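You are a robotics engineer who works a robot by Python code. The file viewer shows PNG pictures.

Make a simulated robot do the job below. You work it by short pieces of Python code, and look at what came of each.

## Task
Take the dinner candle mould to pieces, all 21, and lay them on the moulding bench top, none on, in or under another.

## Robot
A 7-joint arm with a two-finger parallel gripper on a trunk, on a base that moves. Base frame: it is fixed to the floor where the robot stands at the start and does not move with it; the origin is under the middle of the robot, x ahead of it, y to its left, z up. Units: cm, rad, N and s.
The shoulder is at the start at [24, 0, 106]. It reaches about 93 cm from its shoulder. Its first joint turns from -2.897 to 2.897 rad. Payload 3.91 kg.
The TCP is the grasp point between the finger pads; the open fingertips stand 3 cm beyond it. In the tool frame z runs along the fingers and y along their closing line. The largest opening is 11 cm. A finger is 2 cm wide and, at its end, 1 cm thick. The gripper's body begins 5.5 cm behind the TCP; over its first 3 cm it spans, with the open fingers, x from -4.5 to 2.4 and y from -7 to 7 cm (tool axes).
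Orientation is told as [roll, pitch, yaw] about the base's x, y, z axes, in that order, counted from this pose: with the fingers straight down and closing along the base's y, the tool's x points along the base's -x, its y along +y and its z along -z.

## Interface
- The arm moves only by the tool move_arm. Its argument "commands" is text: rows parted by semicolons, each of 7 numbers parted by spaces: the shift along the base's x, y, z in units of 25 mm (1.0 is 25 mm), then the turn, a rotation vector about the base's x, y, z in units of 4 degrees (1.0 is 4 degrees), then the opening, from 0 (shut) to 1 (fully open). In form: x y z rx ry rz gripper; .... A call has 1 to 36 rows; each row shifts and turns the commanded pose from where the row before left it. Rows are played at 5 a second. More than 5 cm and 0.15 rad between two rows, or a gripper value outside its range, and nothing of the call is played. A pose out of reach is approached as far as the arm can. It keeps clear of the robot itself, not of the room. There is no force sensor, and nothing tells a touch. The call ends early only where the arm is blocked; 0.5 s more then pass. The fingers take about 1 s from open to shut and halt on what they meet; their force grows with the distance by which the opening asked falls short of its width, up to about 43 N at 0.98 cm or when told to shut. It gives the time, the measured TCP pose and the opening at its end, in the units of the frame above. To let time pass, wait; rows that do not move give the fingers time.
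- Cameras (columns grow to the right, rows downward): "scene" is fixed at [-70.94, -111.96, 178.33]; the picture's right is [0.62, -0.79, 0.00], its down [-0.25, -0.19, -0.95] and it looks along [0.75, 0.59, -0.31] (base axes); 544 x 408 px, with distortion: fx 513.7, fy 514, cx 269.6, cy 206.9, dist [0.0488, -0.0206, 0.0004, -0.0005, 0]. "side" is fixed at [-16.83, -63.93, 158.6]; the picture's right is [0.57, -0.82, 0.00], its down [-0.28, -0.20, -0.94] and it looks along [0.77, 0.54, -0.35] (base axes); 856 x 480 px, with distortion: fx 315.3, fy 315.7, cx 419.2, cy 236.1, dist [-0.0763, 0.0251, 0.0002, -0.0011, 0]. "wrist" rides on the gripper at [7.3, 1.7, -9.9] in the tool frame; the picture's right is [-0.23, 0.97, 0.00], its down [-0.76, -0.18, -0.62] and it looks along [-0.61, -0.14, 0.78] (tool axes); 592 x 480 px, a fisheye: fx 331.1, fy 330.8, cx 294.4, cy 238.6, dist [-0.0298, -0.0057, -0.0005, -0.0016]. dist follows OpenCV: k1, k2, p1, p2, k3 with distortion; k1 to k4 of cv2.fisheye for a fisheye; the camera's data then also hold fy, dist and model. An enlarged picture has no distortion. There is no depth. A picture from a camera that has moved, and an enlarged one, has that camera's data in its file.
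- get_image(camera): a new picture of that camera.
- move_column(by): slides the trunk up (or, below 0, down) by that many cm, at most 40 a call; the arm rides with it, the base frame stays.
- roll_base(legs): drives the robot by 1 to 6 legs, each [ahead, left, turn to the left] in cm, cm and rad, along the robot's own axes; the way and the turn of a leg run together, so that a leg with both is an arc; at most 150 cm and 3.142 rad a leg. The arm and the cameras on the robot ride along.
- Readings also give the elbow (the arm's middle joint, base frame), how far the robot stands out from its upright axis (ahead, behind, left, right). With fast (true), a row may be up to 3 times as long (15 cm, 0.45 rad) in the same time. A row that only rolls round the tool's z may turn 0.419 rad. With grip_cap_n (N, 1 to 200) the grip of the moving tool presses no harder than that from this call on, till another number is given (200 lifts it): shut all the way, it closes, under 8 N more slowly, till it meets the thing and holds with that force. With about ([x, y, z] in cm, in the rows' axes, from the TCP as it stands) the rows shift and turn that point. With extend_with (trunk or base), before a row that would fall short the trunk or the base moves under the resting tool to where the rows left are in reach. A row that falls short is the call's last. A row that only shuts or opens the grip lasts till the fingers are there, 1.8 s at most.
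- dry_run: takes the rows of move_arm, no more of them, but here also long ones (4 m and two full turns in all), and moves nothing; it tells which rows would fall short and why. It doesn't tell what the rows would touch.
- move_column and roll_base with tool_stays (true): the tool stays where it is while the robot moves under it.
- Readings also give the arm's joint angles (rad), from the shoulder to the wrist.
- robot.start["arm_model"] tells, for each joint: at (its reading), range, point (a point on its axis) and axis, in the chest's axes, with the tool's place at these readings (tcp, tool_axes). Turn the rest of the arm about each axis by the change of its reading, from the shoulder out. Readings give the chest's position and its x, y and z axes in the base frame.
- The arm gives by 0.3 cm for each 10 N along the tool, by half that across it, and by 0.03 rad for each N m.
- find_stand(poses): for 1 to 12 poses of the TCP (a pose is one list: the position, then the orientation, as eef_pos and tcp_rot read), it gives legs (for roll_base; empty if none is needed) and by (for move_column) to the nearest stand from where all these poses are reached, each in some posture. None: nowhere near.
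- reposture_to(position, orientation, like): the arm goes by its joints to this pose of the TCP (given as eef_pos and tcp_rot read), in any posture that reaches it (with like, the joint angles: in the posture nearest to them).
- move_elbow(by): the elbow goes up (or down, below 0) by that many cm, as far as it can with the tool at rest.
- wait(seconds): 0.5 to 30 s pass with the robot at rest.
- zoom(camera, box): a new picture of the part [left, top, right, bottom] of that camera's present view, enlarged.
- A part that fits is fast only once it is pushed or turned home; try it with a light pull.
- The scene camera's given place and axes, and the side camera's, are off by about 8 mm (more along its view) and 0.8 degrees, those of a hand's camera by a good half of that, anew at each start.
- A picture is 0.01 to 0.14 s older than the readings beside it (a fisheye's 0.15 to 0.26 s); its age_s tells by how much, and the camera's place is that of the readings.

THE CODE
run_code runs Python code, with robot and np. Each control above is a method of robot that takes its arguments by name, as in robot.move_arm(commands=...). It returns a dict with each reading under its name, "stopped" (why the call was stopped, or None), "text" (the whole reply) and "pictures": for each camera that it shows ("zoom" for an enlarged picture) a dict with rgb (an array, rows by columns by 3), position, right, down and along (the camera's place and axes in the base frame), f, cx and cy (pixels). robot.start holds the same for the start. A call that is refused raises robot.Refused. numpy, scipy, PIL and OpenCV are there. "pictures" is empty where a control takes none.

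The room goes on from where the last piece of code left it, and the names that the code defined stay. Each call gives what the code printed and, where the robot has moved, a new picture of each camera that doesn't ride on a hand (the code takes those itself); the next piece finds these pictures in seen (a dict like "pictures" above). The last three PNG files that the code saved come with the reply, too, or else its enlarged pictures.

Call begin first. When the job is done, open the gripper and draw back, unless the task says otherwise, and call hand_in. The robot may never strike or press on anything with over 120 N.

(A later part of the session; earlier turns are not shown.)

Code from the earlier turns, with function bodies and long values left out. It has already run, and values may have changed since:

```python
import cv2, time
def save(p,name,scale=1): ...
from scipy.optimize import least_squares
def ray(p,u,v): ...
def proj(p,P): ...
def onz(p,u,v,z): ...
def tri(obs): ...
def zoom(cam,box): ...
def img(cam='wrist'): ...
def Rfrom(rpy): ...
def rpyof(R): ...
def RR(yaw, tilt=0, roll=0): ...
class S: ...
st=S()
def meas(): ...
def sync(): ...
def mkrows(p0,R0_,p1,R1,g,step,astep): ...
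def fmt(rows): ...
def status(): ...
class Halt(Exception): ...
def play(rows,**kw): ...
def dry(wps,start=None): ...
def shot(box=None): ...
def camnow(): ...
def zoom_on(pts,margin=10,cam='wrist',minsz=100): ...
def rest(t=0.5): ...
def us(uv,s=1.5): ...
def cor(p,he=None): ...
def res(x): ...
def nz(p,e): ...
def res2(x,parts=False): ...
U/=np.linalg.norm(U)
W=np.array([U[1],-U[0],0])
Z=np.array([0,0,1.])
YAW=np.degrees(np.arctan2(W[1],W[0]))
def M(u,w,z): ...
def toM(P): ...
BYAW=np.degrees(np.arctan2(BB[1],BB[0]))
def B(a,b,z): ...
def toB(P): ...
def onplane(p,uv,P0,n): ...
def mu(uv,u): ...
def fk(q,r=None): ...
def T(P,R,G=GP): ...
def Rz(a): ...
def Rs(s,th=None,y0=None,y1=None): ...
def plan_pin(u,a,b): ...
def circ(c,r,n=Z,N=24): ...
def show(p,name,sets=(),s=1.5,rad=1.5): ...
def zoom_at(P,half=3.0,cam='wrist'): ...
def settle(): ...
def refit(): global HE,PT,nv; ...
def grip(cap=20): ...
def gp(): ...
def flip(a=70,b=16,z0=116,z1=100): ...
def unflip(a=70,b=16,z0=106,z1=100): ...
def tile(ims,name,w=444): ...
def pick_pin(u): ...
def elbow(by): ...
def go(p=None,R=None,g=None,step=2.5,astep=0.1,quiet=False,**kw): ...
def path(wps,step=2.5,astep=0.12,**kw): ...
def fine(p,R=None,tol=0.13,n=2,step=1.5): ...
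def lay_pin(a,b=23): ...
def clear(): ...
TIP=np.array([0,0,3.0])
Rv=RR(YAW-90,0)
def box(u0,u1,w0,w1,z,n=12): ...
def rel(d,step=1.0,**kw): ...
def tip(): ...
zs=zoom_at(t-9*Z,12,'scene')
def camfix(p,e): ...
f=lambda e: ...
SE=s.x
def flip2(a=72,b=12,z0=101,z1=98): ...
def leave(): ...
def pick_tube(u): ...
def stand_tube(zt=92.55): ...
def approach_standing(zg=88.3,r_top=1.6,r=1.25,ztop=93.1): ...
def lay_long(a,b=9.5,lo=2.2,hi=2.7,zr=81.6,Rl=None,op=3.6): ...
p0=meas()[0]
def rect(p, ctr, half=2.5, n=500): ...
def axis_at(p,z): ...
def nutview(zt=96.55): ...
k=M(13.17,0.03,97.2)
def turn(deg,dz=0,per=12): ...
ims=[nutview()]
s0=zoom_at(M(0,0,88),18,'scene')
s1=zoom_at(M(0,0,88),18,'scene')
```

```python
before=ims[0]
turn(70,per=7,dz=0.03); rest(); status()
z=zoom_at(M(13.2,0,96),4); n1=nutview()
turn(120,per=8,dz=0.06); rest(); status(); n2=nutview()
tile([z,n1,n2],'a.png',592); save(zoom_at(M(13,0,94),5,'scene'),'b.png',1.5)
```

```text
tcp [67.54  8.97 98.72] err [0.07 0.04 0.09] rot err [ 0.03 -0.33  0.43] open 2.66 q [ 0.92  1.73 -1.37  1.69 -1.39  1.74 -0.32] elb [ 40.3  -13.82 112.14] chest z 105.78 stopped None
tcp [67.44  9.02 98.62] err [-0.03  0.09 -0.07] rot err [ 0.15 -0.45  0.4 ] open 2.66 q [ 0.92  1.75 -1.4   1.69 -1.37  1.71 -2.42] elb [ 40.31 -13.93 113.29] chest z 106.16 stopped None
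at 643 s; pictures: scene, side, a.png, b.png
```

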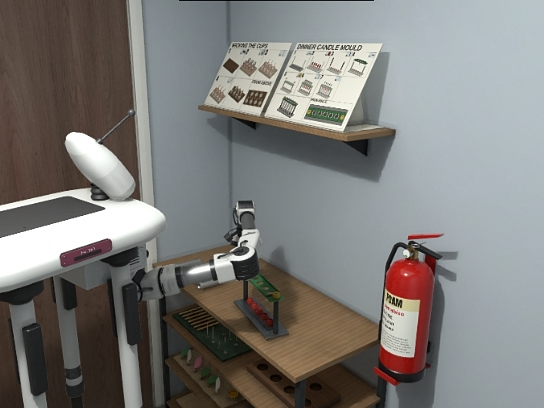

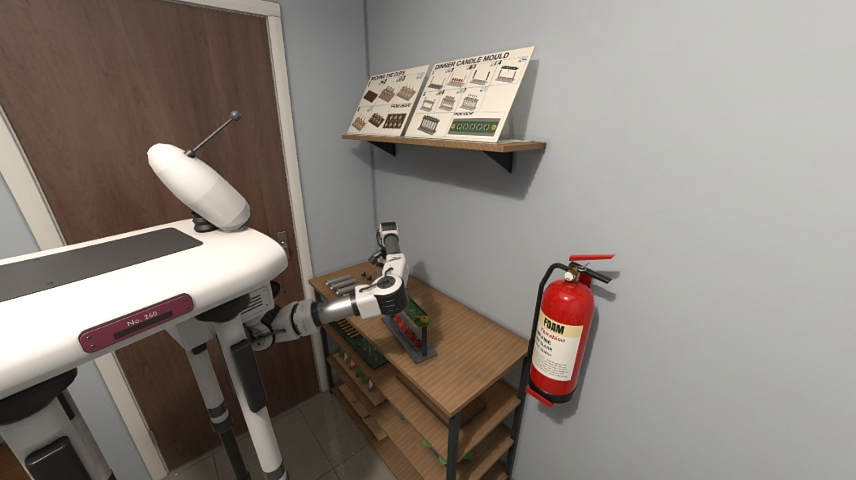

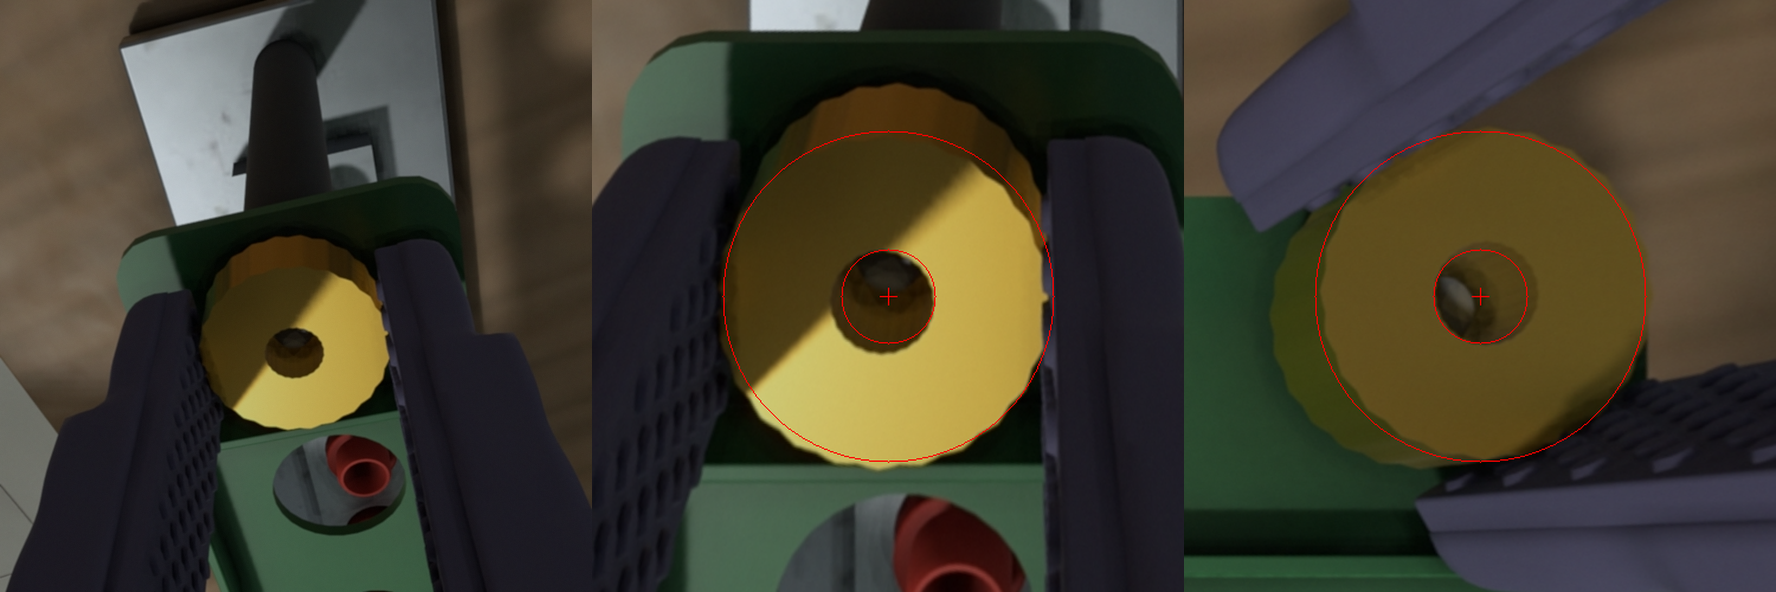

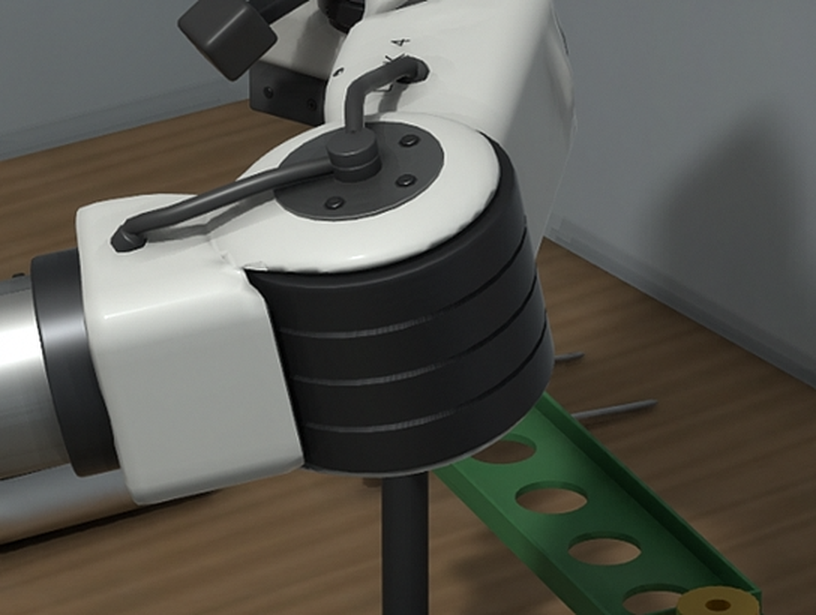

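```python
go(g=4.4/11,quiet=True); rest(); rel([0,0,1.5],step=0.5); turn(-280,per=20); rest(); status()
def scene_rect(p,ctr,half=3,n=480):
    a=np.array(p['along'])*[1,1,0]; a/=np.linalg.norm(a); r=np.array([a[1],-a[0],0])
    g=np.linspace(-half,half,n); X,Y=np.meshgrid(g,-g); P=ctr+X[...,None]*r+Y[...,None]*Z
    uv=proj(camfix(p,SE),P.reshape(-1,3)).reshape(n,n,2).astype(np.float32)
    im=cv2.remap(p['rgb'],uv[...,0],uv[...,1],cv2.INTER_CUBIC).copy()
    for i in range(0,n,40): im[i,:30]=(255,0,0); im[i,n//2-3:n//2+3]=(255,0,0)
    return {'rgb':im}
s2=zoom_at(M(13.2,0,95.5),5,'scene')
tile([scene_rect(zs,M(13.2,0,96.55)),scene_rect(s2,M(13.2,0,96.55)),nutview()],'a.png',480)
```

```text
tcp [ 67.28   9.11 100.18] err [-0.19  0.18 -0.01] rot err [-0.07 -0.17 -0.07] open 4.38 q [ 0.94  1.9  -1.49  1.67 -1.23  1.61  2.43] elb [ 38.98 -13.15 118.06] chest z 105.82 stopped None
at 649 s; pictures: scene, side, a.png
```

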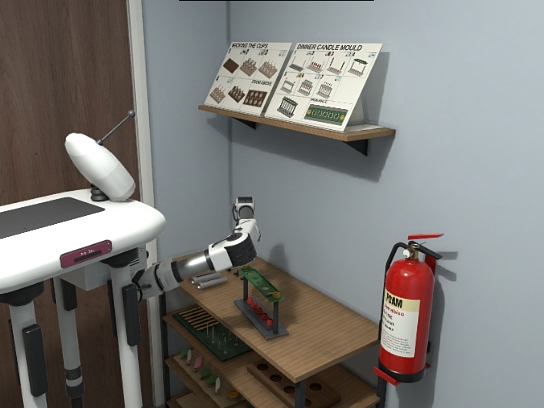

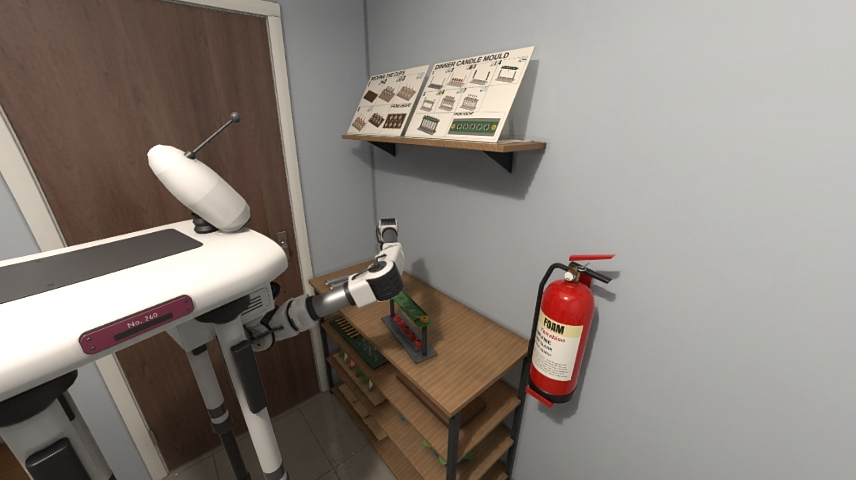

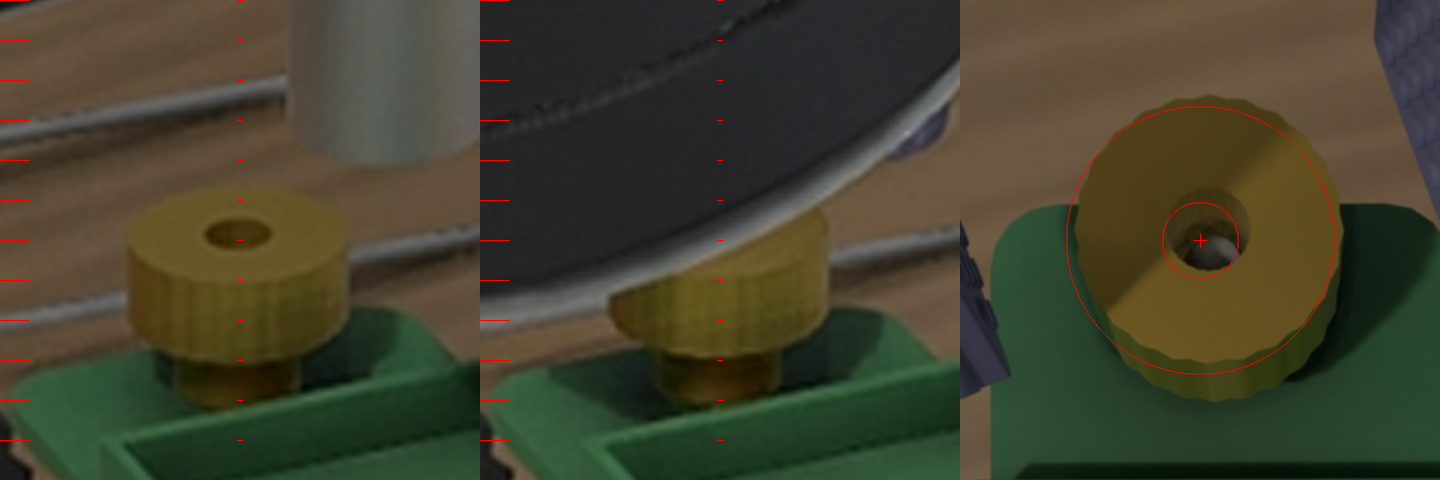

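```python
def gold(im):
    h=cv2.cvtColor(cv2.GaussianBlur(im,(5,5),0),cv2.COLOR_RGB2HSV).astype(int)
    return ((h[...,0]>=17)&(h[...,0]<=30)&(h[...,1]>135)).astype(np.uint8)
def nutoff(zt):
    nv_=nutview(zt); z=nv_['z']; im=rect(z,axis_at(z,zt))
    m=cv2.morphologyEx(gold(im),cv2.MORPH_CLOSE,np.ones((7,7),np.uint8)); m=cv2.morphologyEx(m,cv2.MORPH_OPEN,np.ones((7,7),np.uint8))
    cs,_=cv2.findContours(m,cv2.RETR_EXTERNAL,cv2.CHAIN_APPROX_NONE); c=max(cs,key=cv2.contourArea)[:,0].astype(float)
    xy=np.c_[(c[:,0]-249.5)/100,-(c[:,1]-249.5)/100]
    cd=np.array(z['position'])-axis_at(z,zt); cd=np.array([cd@W,cd@U]); cd/=np.linalg.norm(cd)
    sel=xy[xy@cd<0.0]
    s=least_squares(lambda x: np.linalg.norm(sel-x,axis=1)-1.385,[0,0],loss='soft_l1',f_scale=0.02)
    cv2.circle(nv_['rgb'],(int(250+s.x[0]*100),int(250-s.x[1]*100)),139,(0,255,255),1)
    return s.x[0]*W+s.x[1]*U,np.median(np.abs(s.fun)),nv_
off,q_,nv_=nutoff(96.65); print(off@W,off@U,q_)
def stroke(zt,ang=285,cap=12):
    ims=[]
    rel((zt-0.9-tip()[2])*Z,step=0.5); rest()
    for i in range(3):
        off,q_,nv_=nutoff(zt)
        if q_>0.05 or np.linalg.norm(off)>0.6: save(nv_,'a.png'); raise Halt('nut not found')
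        if np.linalg.norm(off)<0.09: break
        rel(off); rest()
    print('off',off,'tip',toM(tip())); ims.append(nv_)
    o=grip(cap)
    if not 2.55<o<2.9: raise Halt('grip')
    turn(ang,dz=0.1,per=10); rest()
    bx=[245,130,365,250]
    a=zoom('wrist',bx); p0=meas()[0]; rel([0,0,0.5],step=0.17); rest(); b=zoom('wrist',bx)
    def cen(p):
        m=cv2.morphologyEx(gold(p['rgb']),cv2.MORPH_OPEN,np.ones((7,7),np.uint8)); ys,xs=np.nonzero(m); return np.array([xs.mean(),ys.mean()])
    sh=cen(b)-cen(a); print('pull',meas()[0]-p0,'nut shift px',sh,'open',st.r['opening'])
    return ims+[a,b],np.linalg.norm(sh)
ims,sh=stroke(96.65); tile(ims,'a.png',500)
```

```text
0.10744643361990174 0.02838190174151216 0.008510705262019025
off [-0.07 -0.05 -0.  ] tip [13.05 -0.04 95.83]
opening 2.73
pull [0.01 0.   0.01] nut shift px [-0.3   0.82] open 2.65
at 664 s; pictures: scene, side, a.png
```

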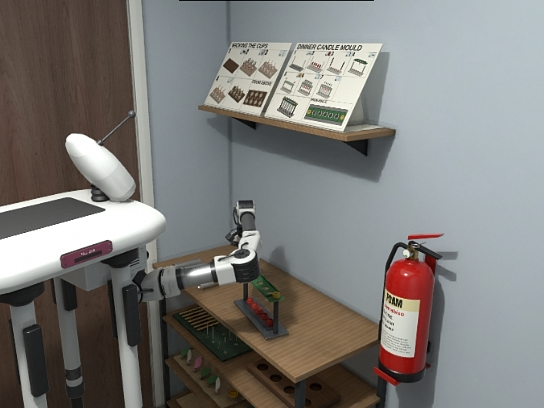

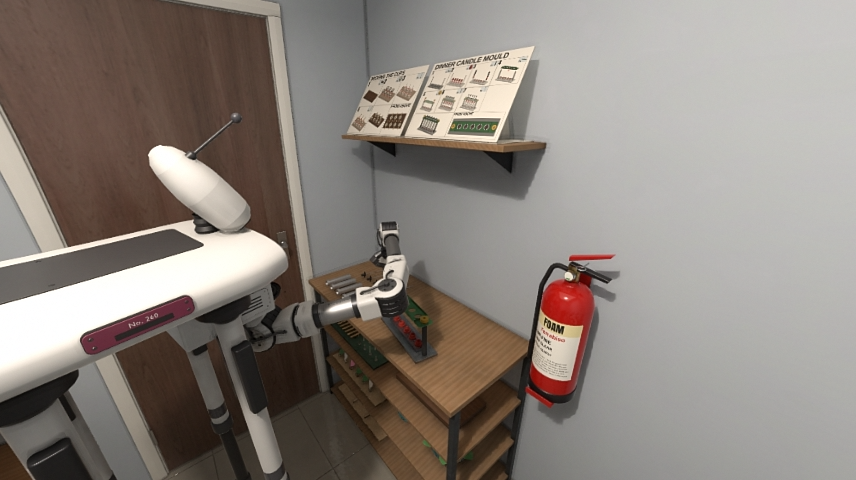

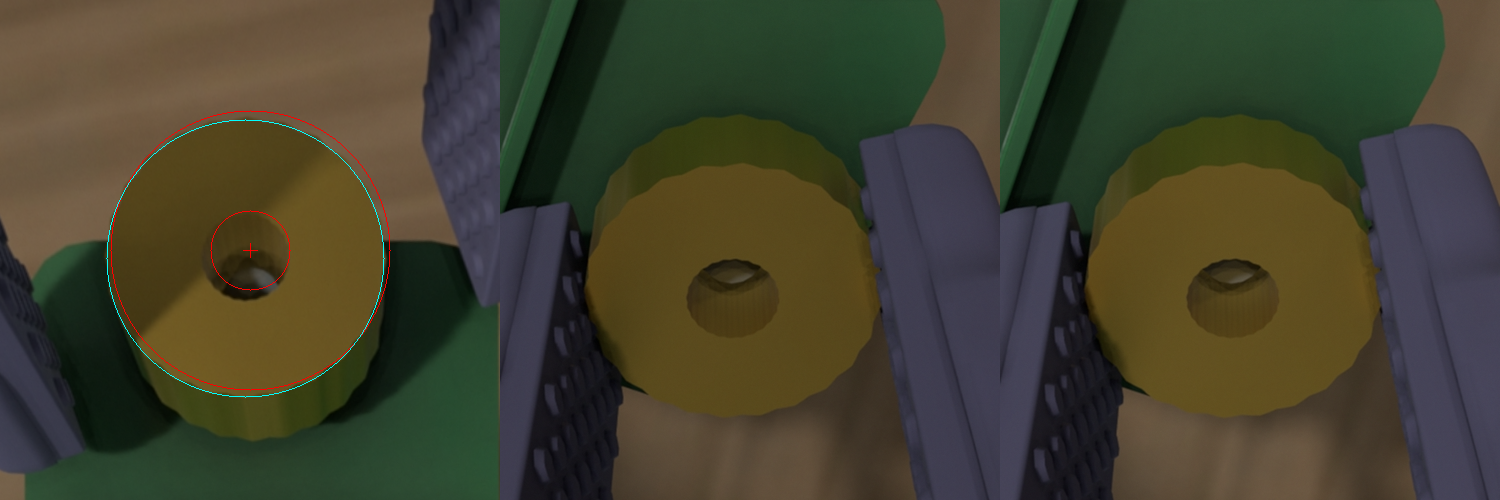

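```python
def stroke(zt,ang=285,cap=12):
    ims=[]
    rel((zt-0.9-tip()[2])*Z,step=0.5); rest()
    for i in range(3):
        off,q_,nv_=nutoff(zt)
        if q_>0.05 or np.linalg.norm(off)>0.6: save(nv_,'a.png'); raise Halt('nut not found')
        if np.linalg.norm(off)<0.09: break
        rel(off); rest()
    print('off',off,'tip',toM(tip())); ims.append(nv_)
    o=grip(cap)
    if not 2.55<o<2.9: raise Halt('grip')
    turn(ang,dz=0.1,per=10); rest()
    bx=[245,130,365,250]
    a=zoom('wrist',bx); p0=meas()[0]; rel([0,0,0.4],step=0.14); rest(); b=zoom('wrist',bx)
    def cen(p):
        m=cv2.morphologyEx(gold(p['rgb']),cv2.MORPH_OPEN,np.ones((7,7),np.uint8)); ys,xs=np.nonzero(m); return np.array([xs.mean(),ys.mean()])
    sh=cen(b)-cen(a); d=meas()[0]-p0; print('pull',d,'nut shift px',sh,'open',st.r['opening'])
    return ims+[a,b],(d[2]>0.22)
def windback(ang=285,back=0.4):
    rel([0,0,-back],step=0.2); go(g=4.4/11,quiet=True); rest(); rel([0,0,1.0],step=0.5)
    turn(-ang,per=20); rest()
    k=meas()[0]; go(k,RR(YAW-250,0),quiet=True); rest()
zt=96.75; allims=[]; back=0.5
for i in range(3):
    windback(back=back); back=0.4
    allims.append(scene_rect(zoom_at(M(13.2,0,95.5),5,'scene'),M(13.2,0,96.55)))
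    ims,free=stroke(zt); allims+=ims[1:]; zt+=0.1
    if free: break
tile(allims,'a.png',400); print(free,zt)
```

```text
off [ 0.06 -0.05  0.  ] tip [13.22 -0.12 96.03]
opening 2.77
pull [0.01 0.   0.01] nut shift px [ 0.46 -0.03] open 2.68
off [0.   0.06 0.  ] tip [13.21 -0.14 96.04]
opening 2.8
pull [-0.05  0.06  0.19] nut shift px [ 1.11 -8.22] open 2.81
off [ 0.03 -0.06  0.  ] tip [13.25 -0.07 96.1 ]
opening 2.66
pull [0. 0. 0.] nut shift px [0.51 0.34] open 2.66
False 97.04999999999998
at 724 s; pictures: scene, side, a.png
```

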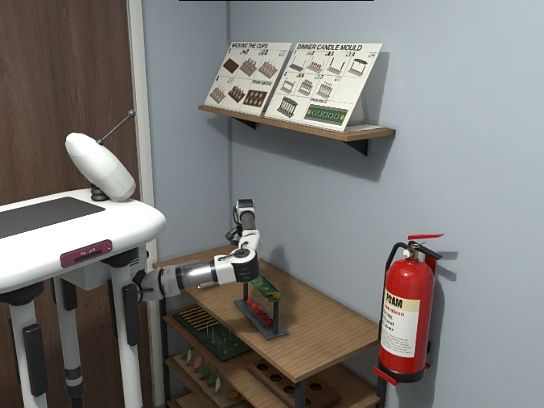

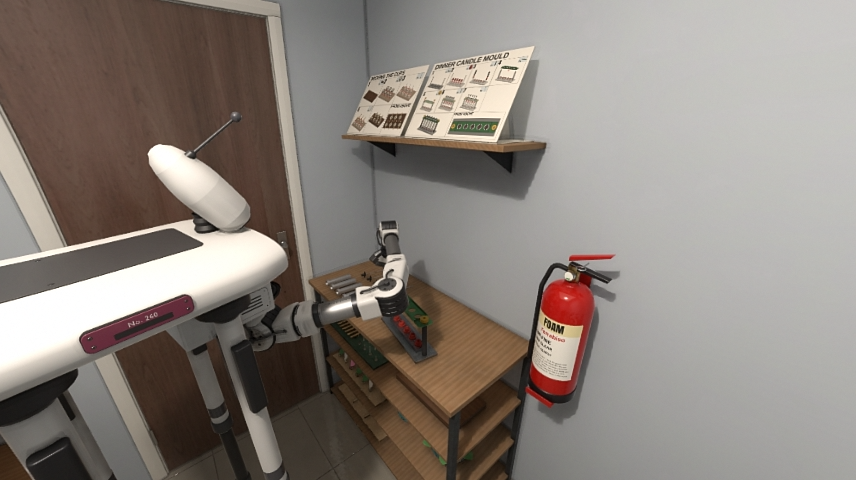

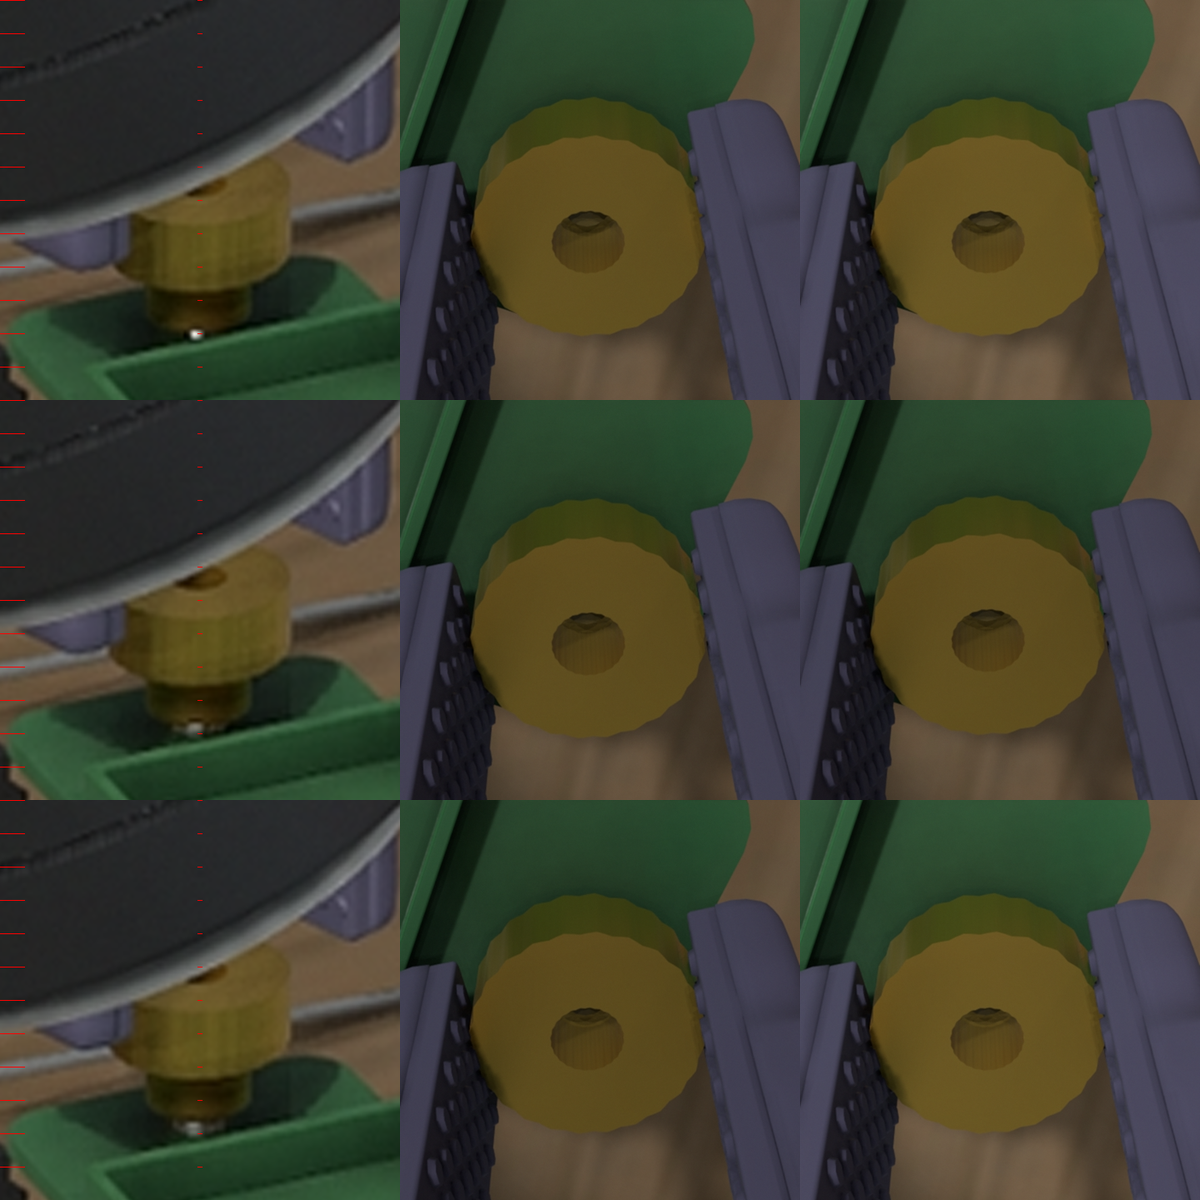

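```python
allims=[]
for i in range(3):
    windback()
    allims.append(scene_rect(zoom_at(M(13.2,0,95.5),5,'scene'),M(13.2,0,96.55)))
    ims,free=stroke(zt); allims+=ims[1:]; zt+=0.1
    if free: break
tile(allims,'a.png',400); print(free,zt)
```

```text
off [ 0.01 -0.02  0.  ] tip [13.26 -0.02 95.96]
opening 2.75
pull [-0.02  0.14  0.36] nut shift px [ 1.28 -4.67] open 2.75
True 97.14999999999998
at 744 s; pictures: scene, side, a.png
```

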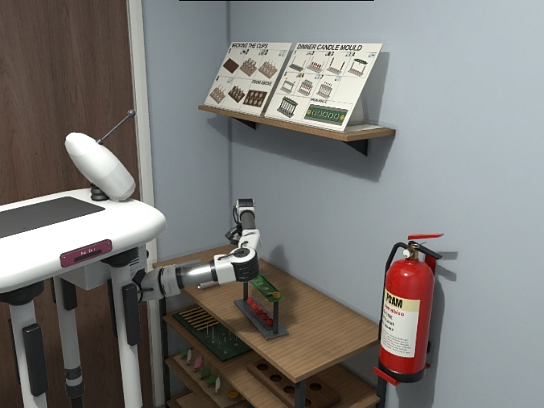

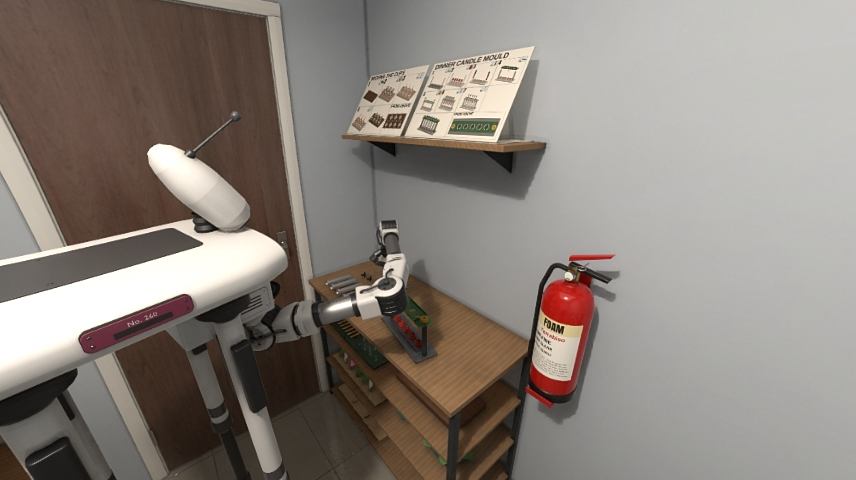

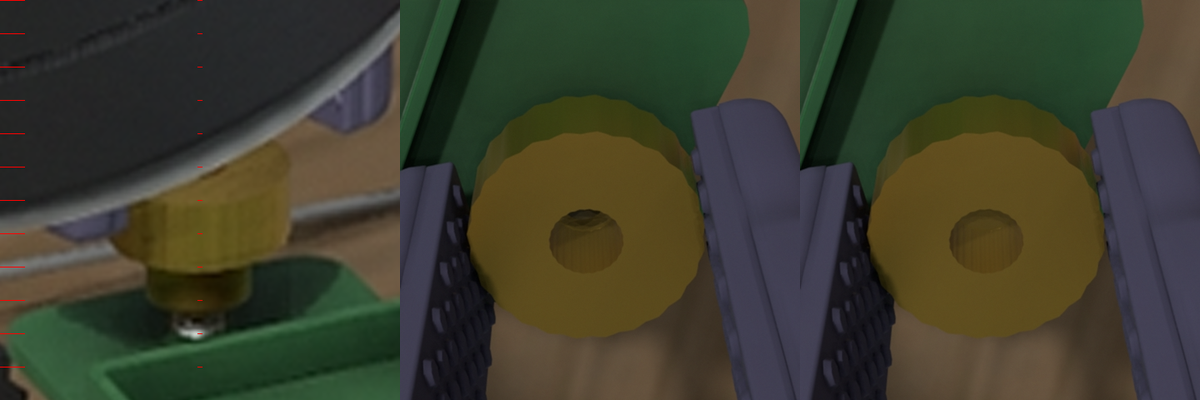

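```python
rel([0,0,1.2],step=0.3); rest(); ims=[zoom('wrist',[220,80,400,260])]; print(st.r['opening'])
go(g=0,grip_cap_n=18,quiet=True)
sync(); Rn=RR(YAW+35,0); go(st.p+5*Z,Rn,quiet=True); rest(); ims.append(zoom('wrist',[220,80,400,260])); print(st.r['opening'])
Rp=RR(BYAW,0)
dry([(T(B(6,24,103),Rp,TIP),Rp),(T(B(6,24,81),Rp,TIP),Rp)])
tile(ims,'a.png',500)
```

```text
2.75
2.73
would fall short: row 1, 2 (row 1: joint 6, 7 at its end (1 is at the shoulder); short by 9.9 cm and 0.087 rad; another posture of the arm reaches the last pose; with extend_with the robot looks for a place from which the rows are in reach)
at 747 s; pictures: scene, side, a.png
```

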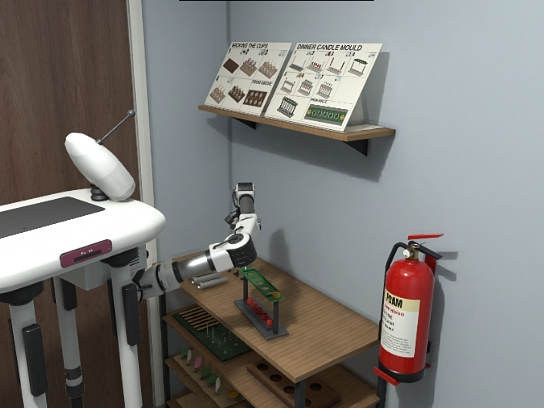

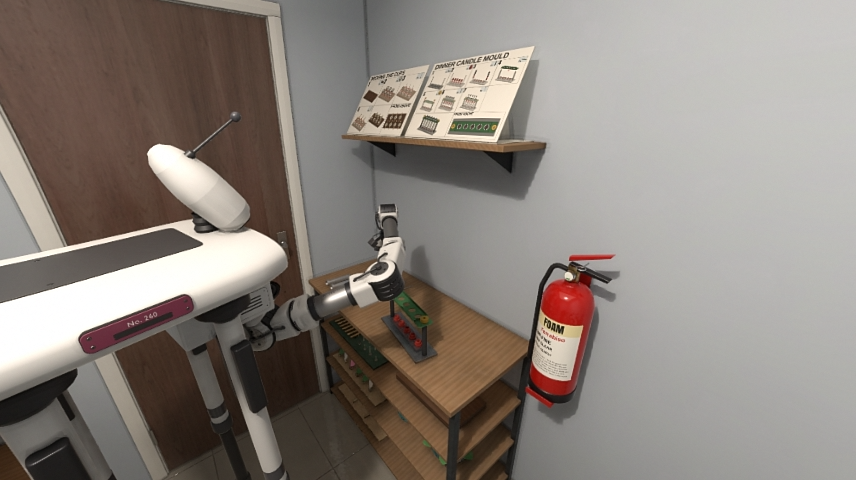

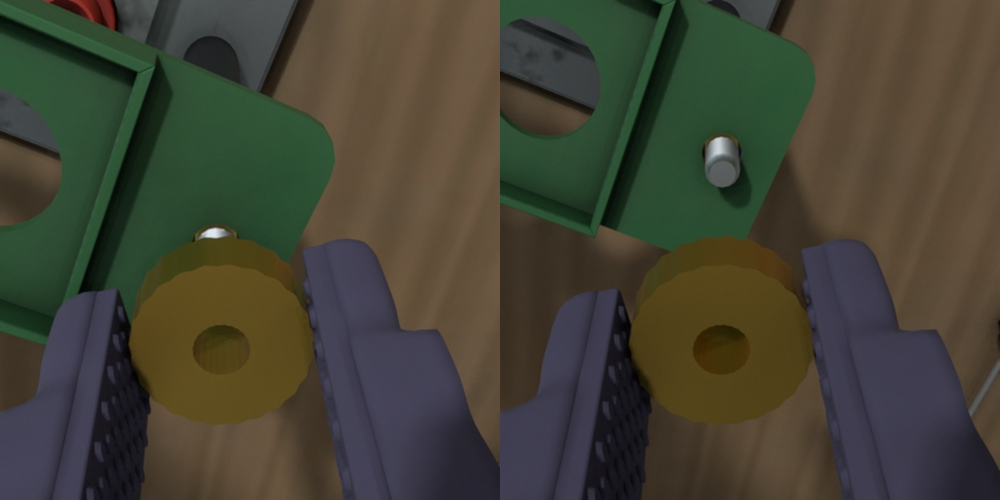

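```python
Rp=RR(BYAW-45,0)
for a,b in [(6,24),(13,25),(6,19),(56,25),(56,32)]:
    print(a,b); dry([(T(B(30,12,101),Rp,TIP),Rp),(T(B(10,14,101),Rp,TIP),Rp),(T(B(a,b,88),Rp,TIP),Rp),(T(B(a,b,81),Rp,TIP),Rp)] if a<30 else [(T(B(a,b-4,101),Rp,TIP),Rp),(T(B(a,b,81),Rp,TIP),Rp)])
```

```text
6 24
every row is in reach
13 25
every row is in reach
6 19
every row is in reach
56 25
every row is in reach
56 32
every row is in reach
at 747 s; pictures: scene, side
```

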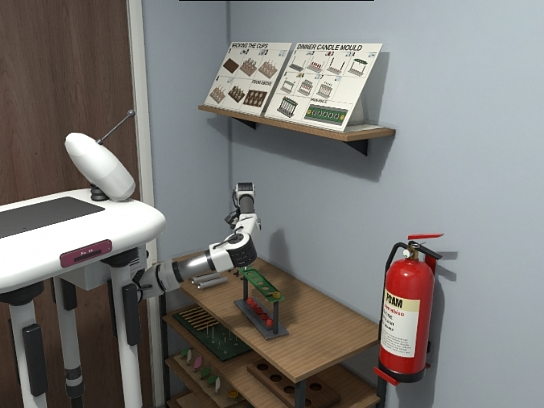

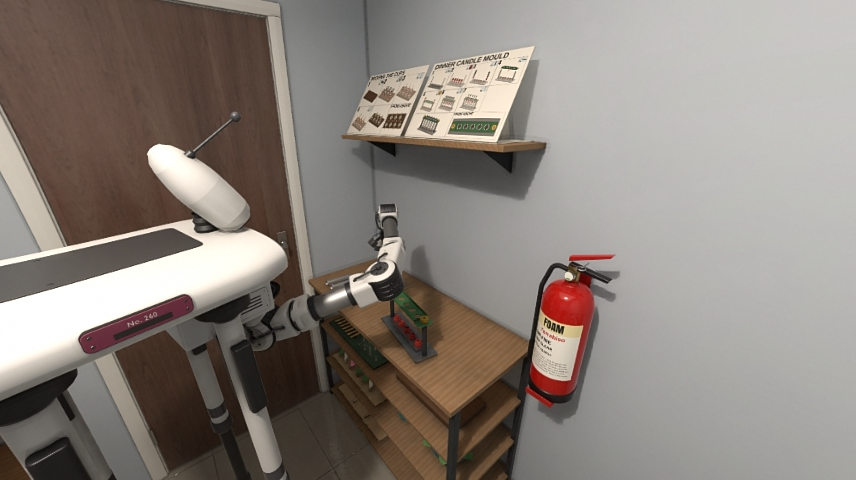

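```python
def over(a,b,Rp,zt,z0=102):
    path([(T(B(a,min(b,24),z0),Rp,TIP),Rp),(T(B(a,b,95),Rp,TIP),Rp)])
    if st.r['elbow'][2]<116: elbow(120-st.r['elbow'][2])
    go(T(B(a,b,86),Rp,TIP),quiet=True); print(clear())
    if clear().min()<5: raise Halt('near')
    fine(T(B(a,b,zt),Rp,TIP),n=1); print(clear())
over(56,31,Rp,81.7)
z=zoom_at(tip(),4); show(z,'a.png',[(circ(tip()+1.05*Z,1.385),'red')],s=1); save(zoom_at(tip(),6,'scene'),'b.png',1.5); print(toB(tip()))
```

```text
tcp [86.02 12.66 97.96] err [ 0.13  0.14 -0.04] rot err [ 0.24 -0.19 -0.08] open 2.73 q [ 0.29  1.78 -1.66  0.59 -1.38  1.7  -1.78] elb [ 50.78   5.43 113.15] chest z 106.07 stopped None
elbow [50.29, 7.88, 117.62] None tcp shift [ 0.12  0.14 -0.03]
[13.73 11.73 10.48 10.27 10.09]
fine err [0.03 0.13 0.05] [-0.09  0.15 -0.03]
[11.16  9.16  6.99  6.52  9.21]
[56.13 30.99 81.75]
at 756 s; pictures: scene, side, a.png, b.png
```

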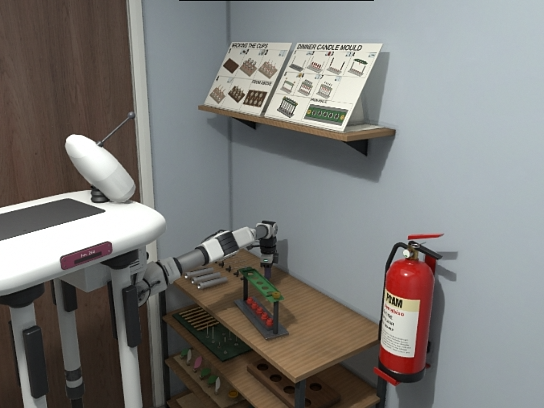

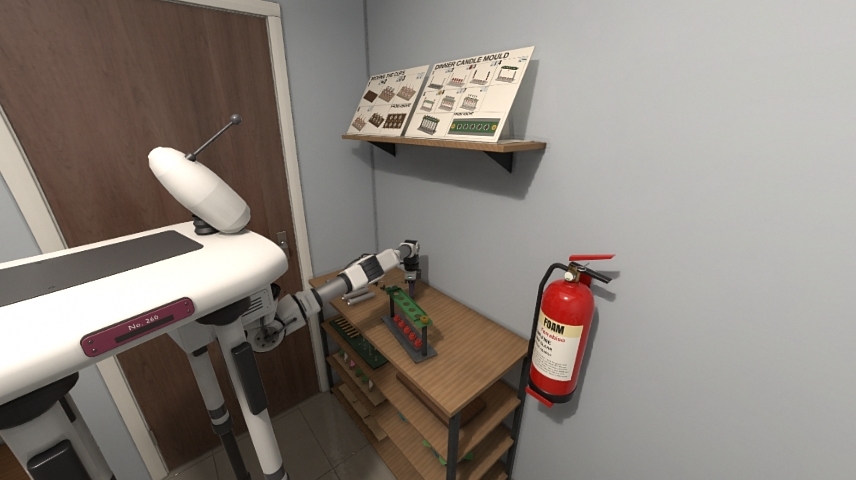

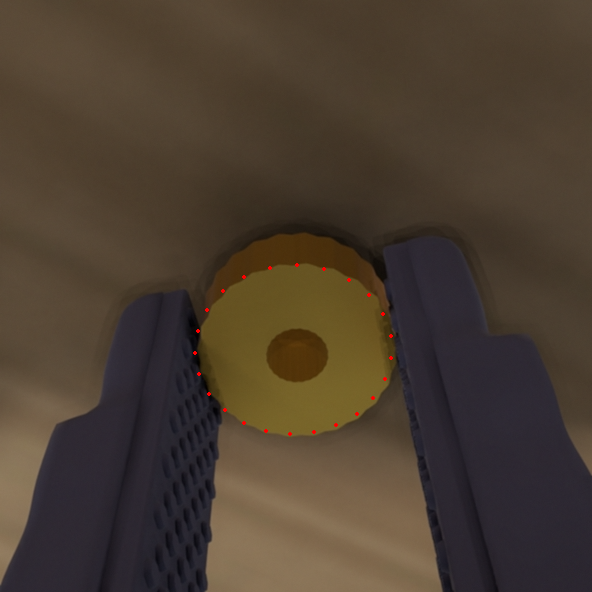

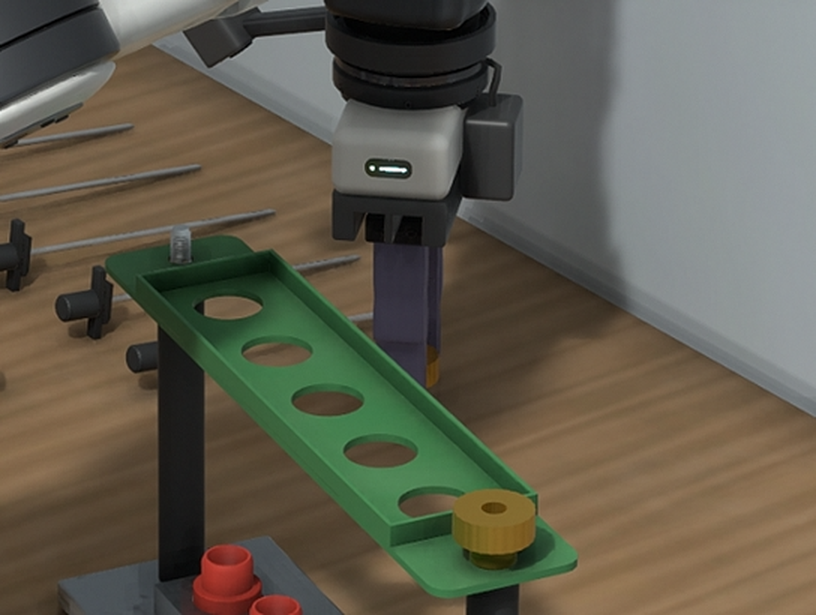

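```python
rel([0,0,80.95-tip()[2]],step=0.25); rest(); print(toB(tip()))
go(g=4.4/11,quiet=True); rest(0.8); rel([0,0,4],step=1); rest()
ims=[zoom_at(B(56,31,81),5)]
path([(T(B(56,31,95),Rp,TIP),Rp),(T(B(56,22,102),Rp,TIP),Rp),(T(M(-13.2,0,102),Rv,TIP),Rv)])
turn(-180,per=20); rest(); Y0=YAW-270; Rn=RR(Y0,0)
fine(T(M(-13.17,0,97.2),Rn,TIP),Rn); status()
off,q_,nv_=nutoff(96.55); print(off,q_); ims.append(nv_); tile(ims,'a.png',500)
```

```text
[56.03 31.2  80.92]
tcp [ 55.98 -14.85 104.96] err [-0.02 -0.1  -0.04] rot err [-0.15 -0.05  0.08] open 4.41 q [ 1.52  1.94 -1.36  1.73 -1.17  1.71 -0.85] elb [ 20.85 -21.07 119.1 ] chest z 105.44 stopped None
fine err [-0.  0.  0.] [-0.    0.13 -0.01]
tcp [ 56.01 -14.72 100.2 ] err [-0.  0.  0.] rot err [-0.    0.13 -0.01] open 4.41 q [ 1.53  1.88 -1.42  1.79 -1.23  1.64  2.32] elb [ 20.76 -22.07 116.99] chest z 105.48 stopped None
[ 0.17 -0.06  0.  ] 0.008793268705584611
at 772 s; pictures: scene, side, a.png
```

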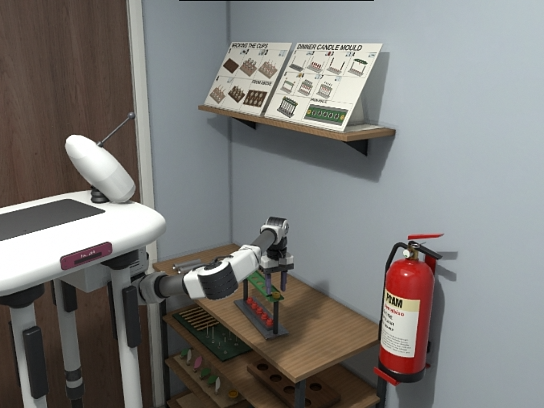

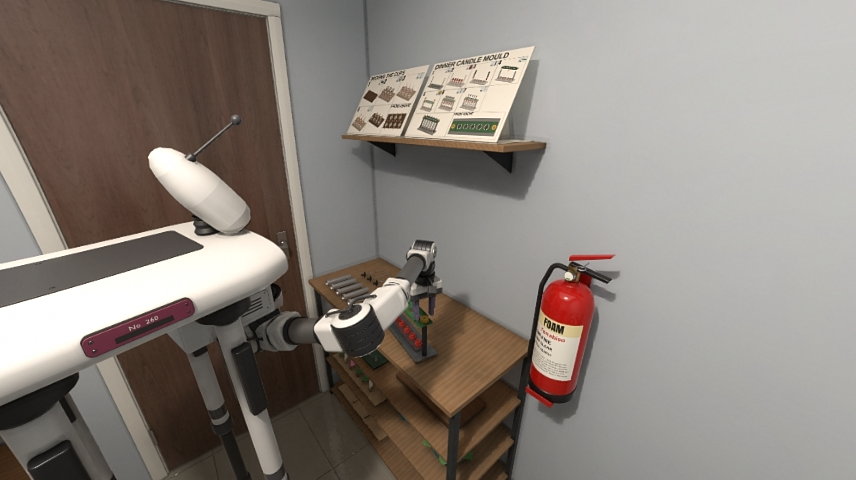

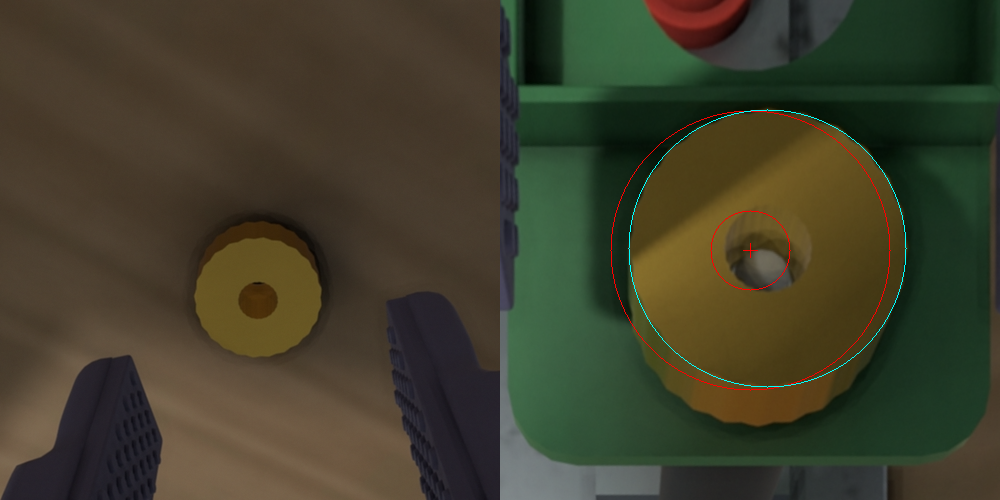

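```python
def stroke(zt,ang=285,cap=12,pull=True):
    ims=[]
    rel((zt-0.87-tip()[2])*Z,step=0.5); rest()
    for i in range(3):
        off,q_,nv_=nutoff(zt)
        if q_>0.05 or np.linalg.norm(off)>0.6: save(nv_,'a.png'); raise Halt('nut not found')
        if np.linalg.norm(off)<0.09: break
        rel(off); rest()
    print('off',off,'tip',toM(tip())); ims.append(nv_)
    o=grip(cap)
    if not 2.55<o<2.9: raise Halt('grip')
    turn(ang,dz=0.1,per=10); rest()
    if not pull: return ims,False
    bx=[245,130,365,250]
    a=zoom('wrist',bx); p0=meas()[0]; rel([0,0,0.4],step=0.14); rest(); b=zoom('wrist',bx)
    d=meas()[0]-p0; print('pull',d,'open',st.r['opening'])
    return ims+[a,b],(d[2]>0.22)
def windback(ang=285,back=0.4):
    if back: rel([0,0,-back],step=0.2)
    go(g=4.4/11,quiet=True); rest(); rel([0,0,1.0],step=0.5)
    turn(-ang,per=20); rest()
    k=meas()[0]; go(k,RR(Y0,0),quiet=True); rest()
nA=M(-13.2,0,96.55); look=lambda: scene_rect(zoom_at(nA,5,'scene'),nA)
allims=[look()]; zt=96.55
for i in range(4):
    stroke(zt,cap=15,pull=False); zt+=0.1; windback(back=0); allims.append(look())
tile(allims,'a.png',400); print(zt)
```

```text
off [0.05 0.11 0.  ] tip [-13.01   0.09  95.75]
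opening 2.75
off [-0.01 -0.07  0.  ] tip [-13.06   0.19  95.88]
opening 2.72
off [-0.06 -0.11 -0.  ] tip [-13.28   0.15  95.71]
opening 2.73
off [0.08 0.01 0.  ] tip [-13.2    0.1   95.98]
opening 2.68
96.94999999999997
at 850 s; pictures: scene, side, a.png
```

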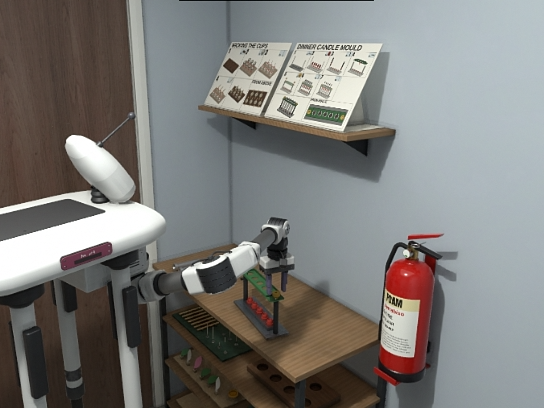

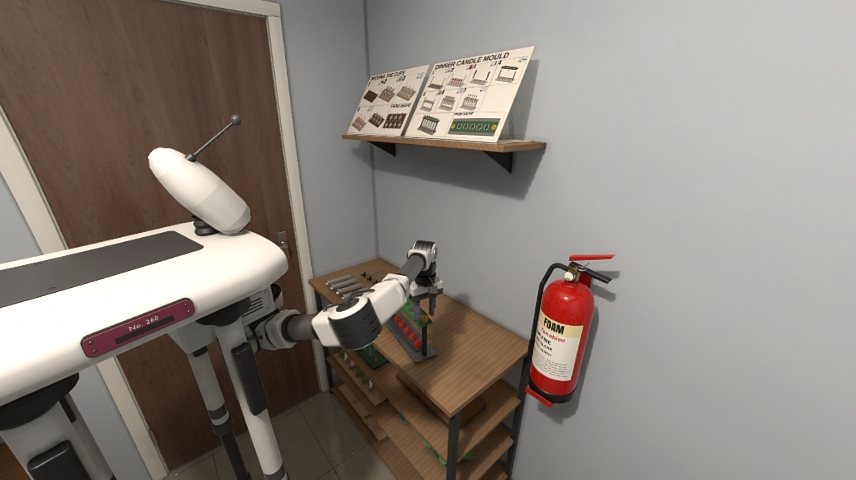

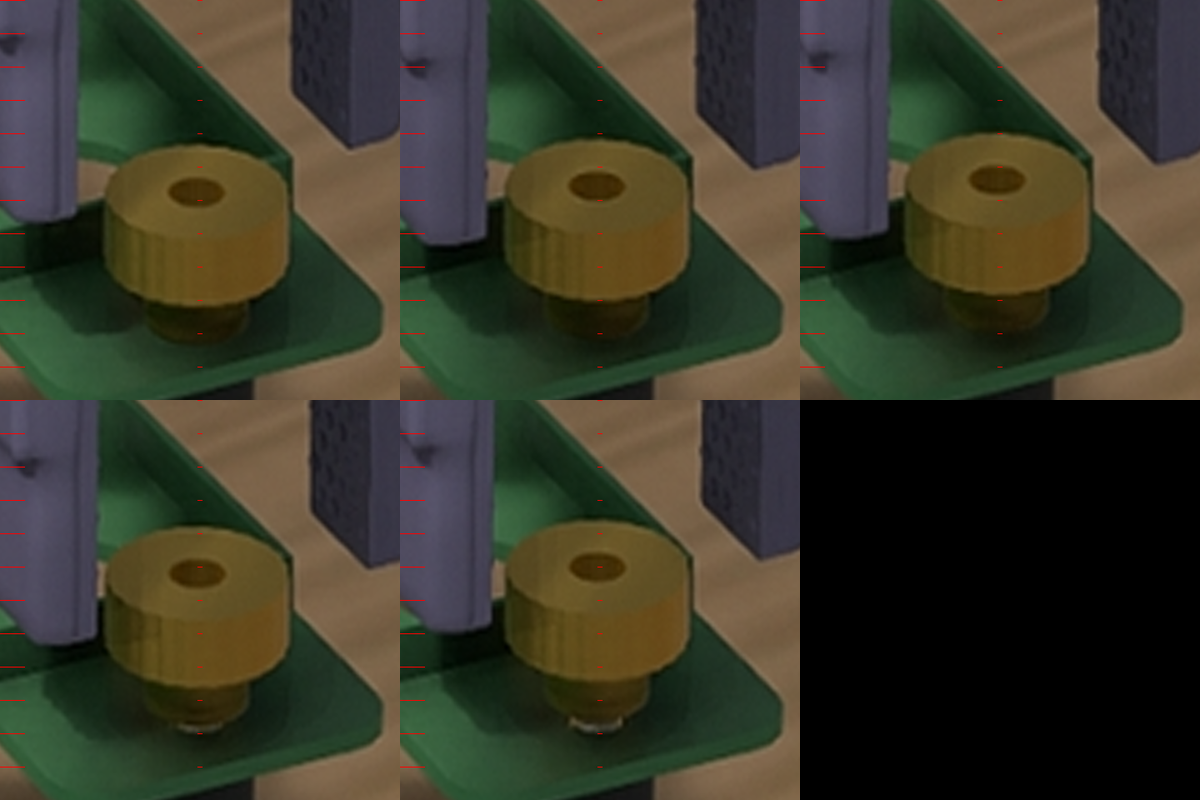

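```python
allims=[]
for i in range(3):
    ims,free=stroke(zt); zt+=0.1; allims+=ims[1:]+[look()]
    if free: break
    windback()
tile(allims,'a.png',400); print(free,zt)
```

```text
off [-0.02  0.02  0.  ] tip [-13.16   0.15  96.08]
opening 2.75
pull [-0.01  0.12  0.1 ] open 2.74
off [0.   0.04 0.  ] tip [-13.33   0.12  96.09]
opening 2.67
pull [ 0.02 -0.04  0.19] open 2.71
off [-0.05  0.03  0.  ] tip [-13.36   0.18  96.11]
opening 2.73
pull [-0.11  0.04  0.26] open 2.73
True 97.24999999999996
at 903 s; pictures: scene, side, a.png
```

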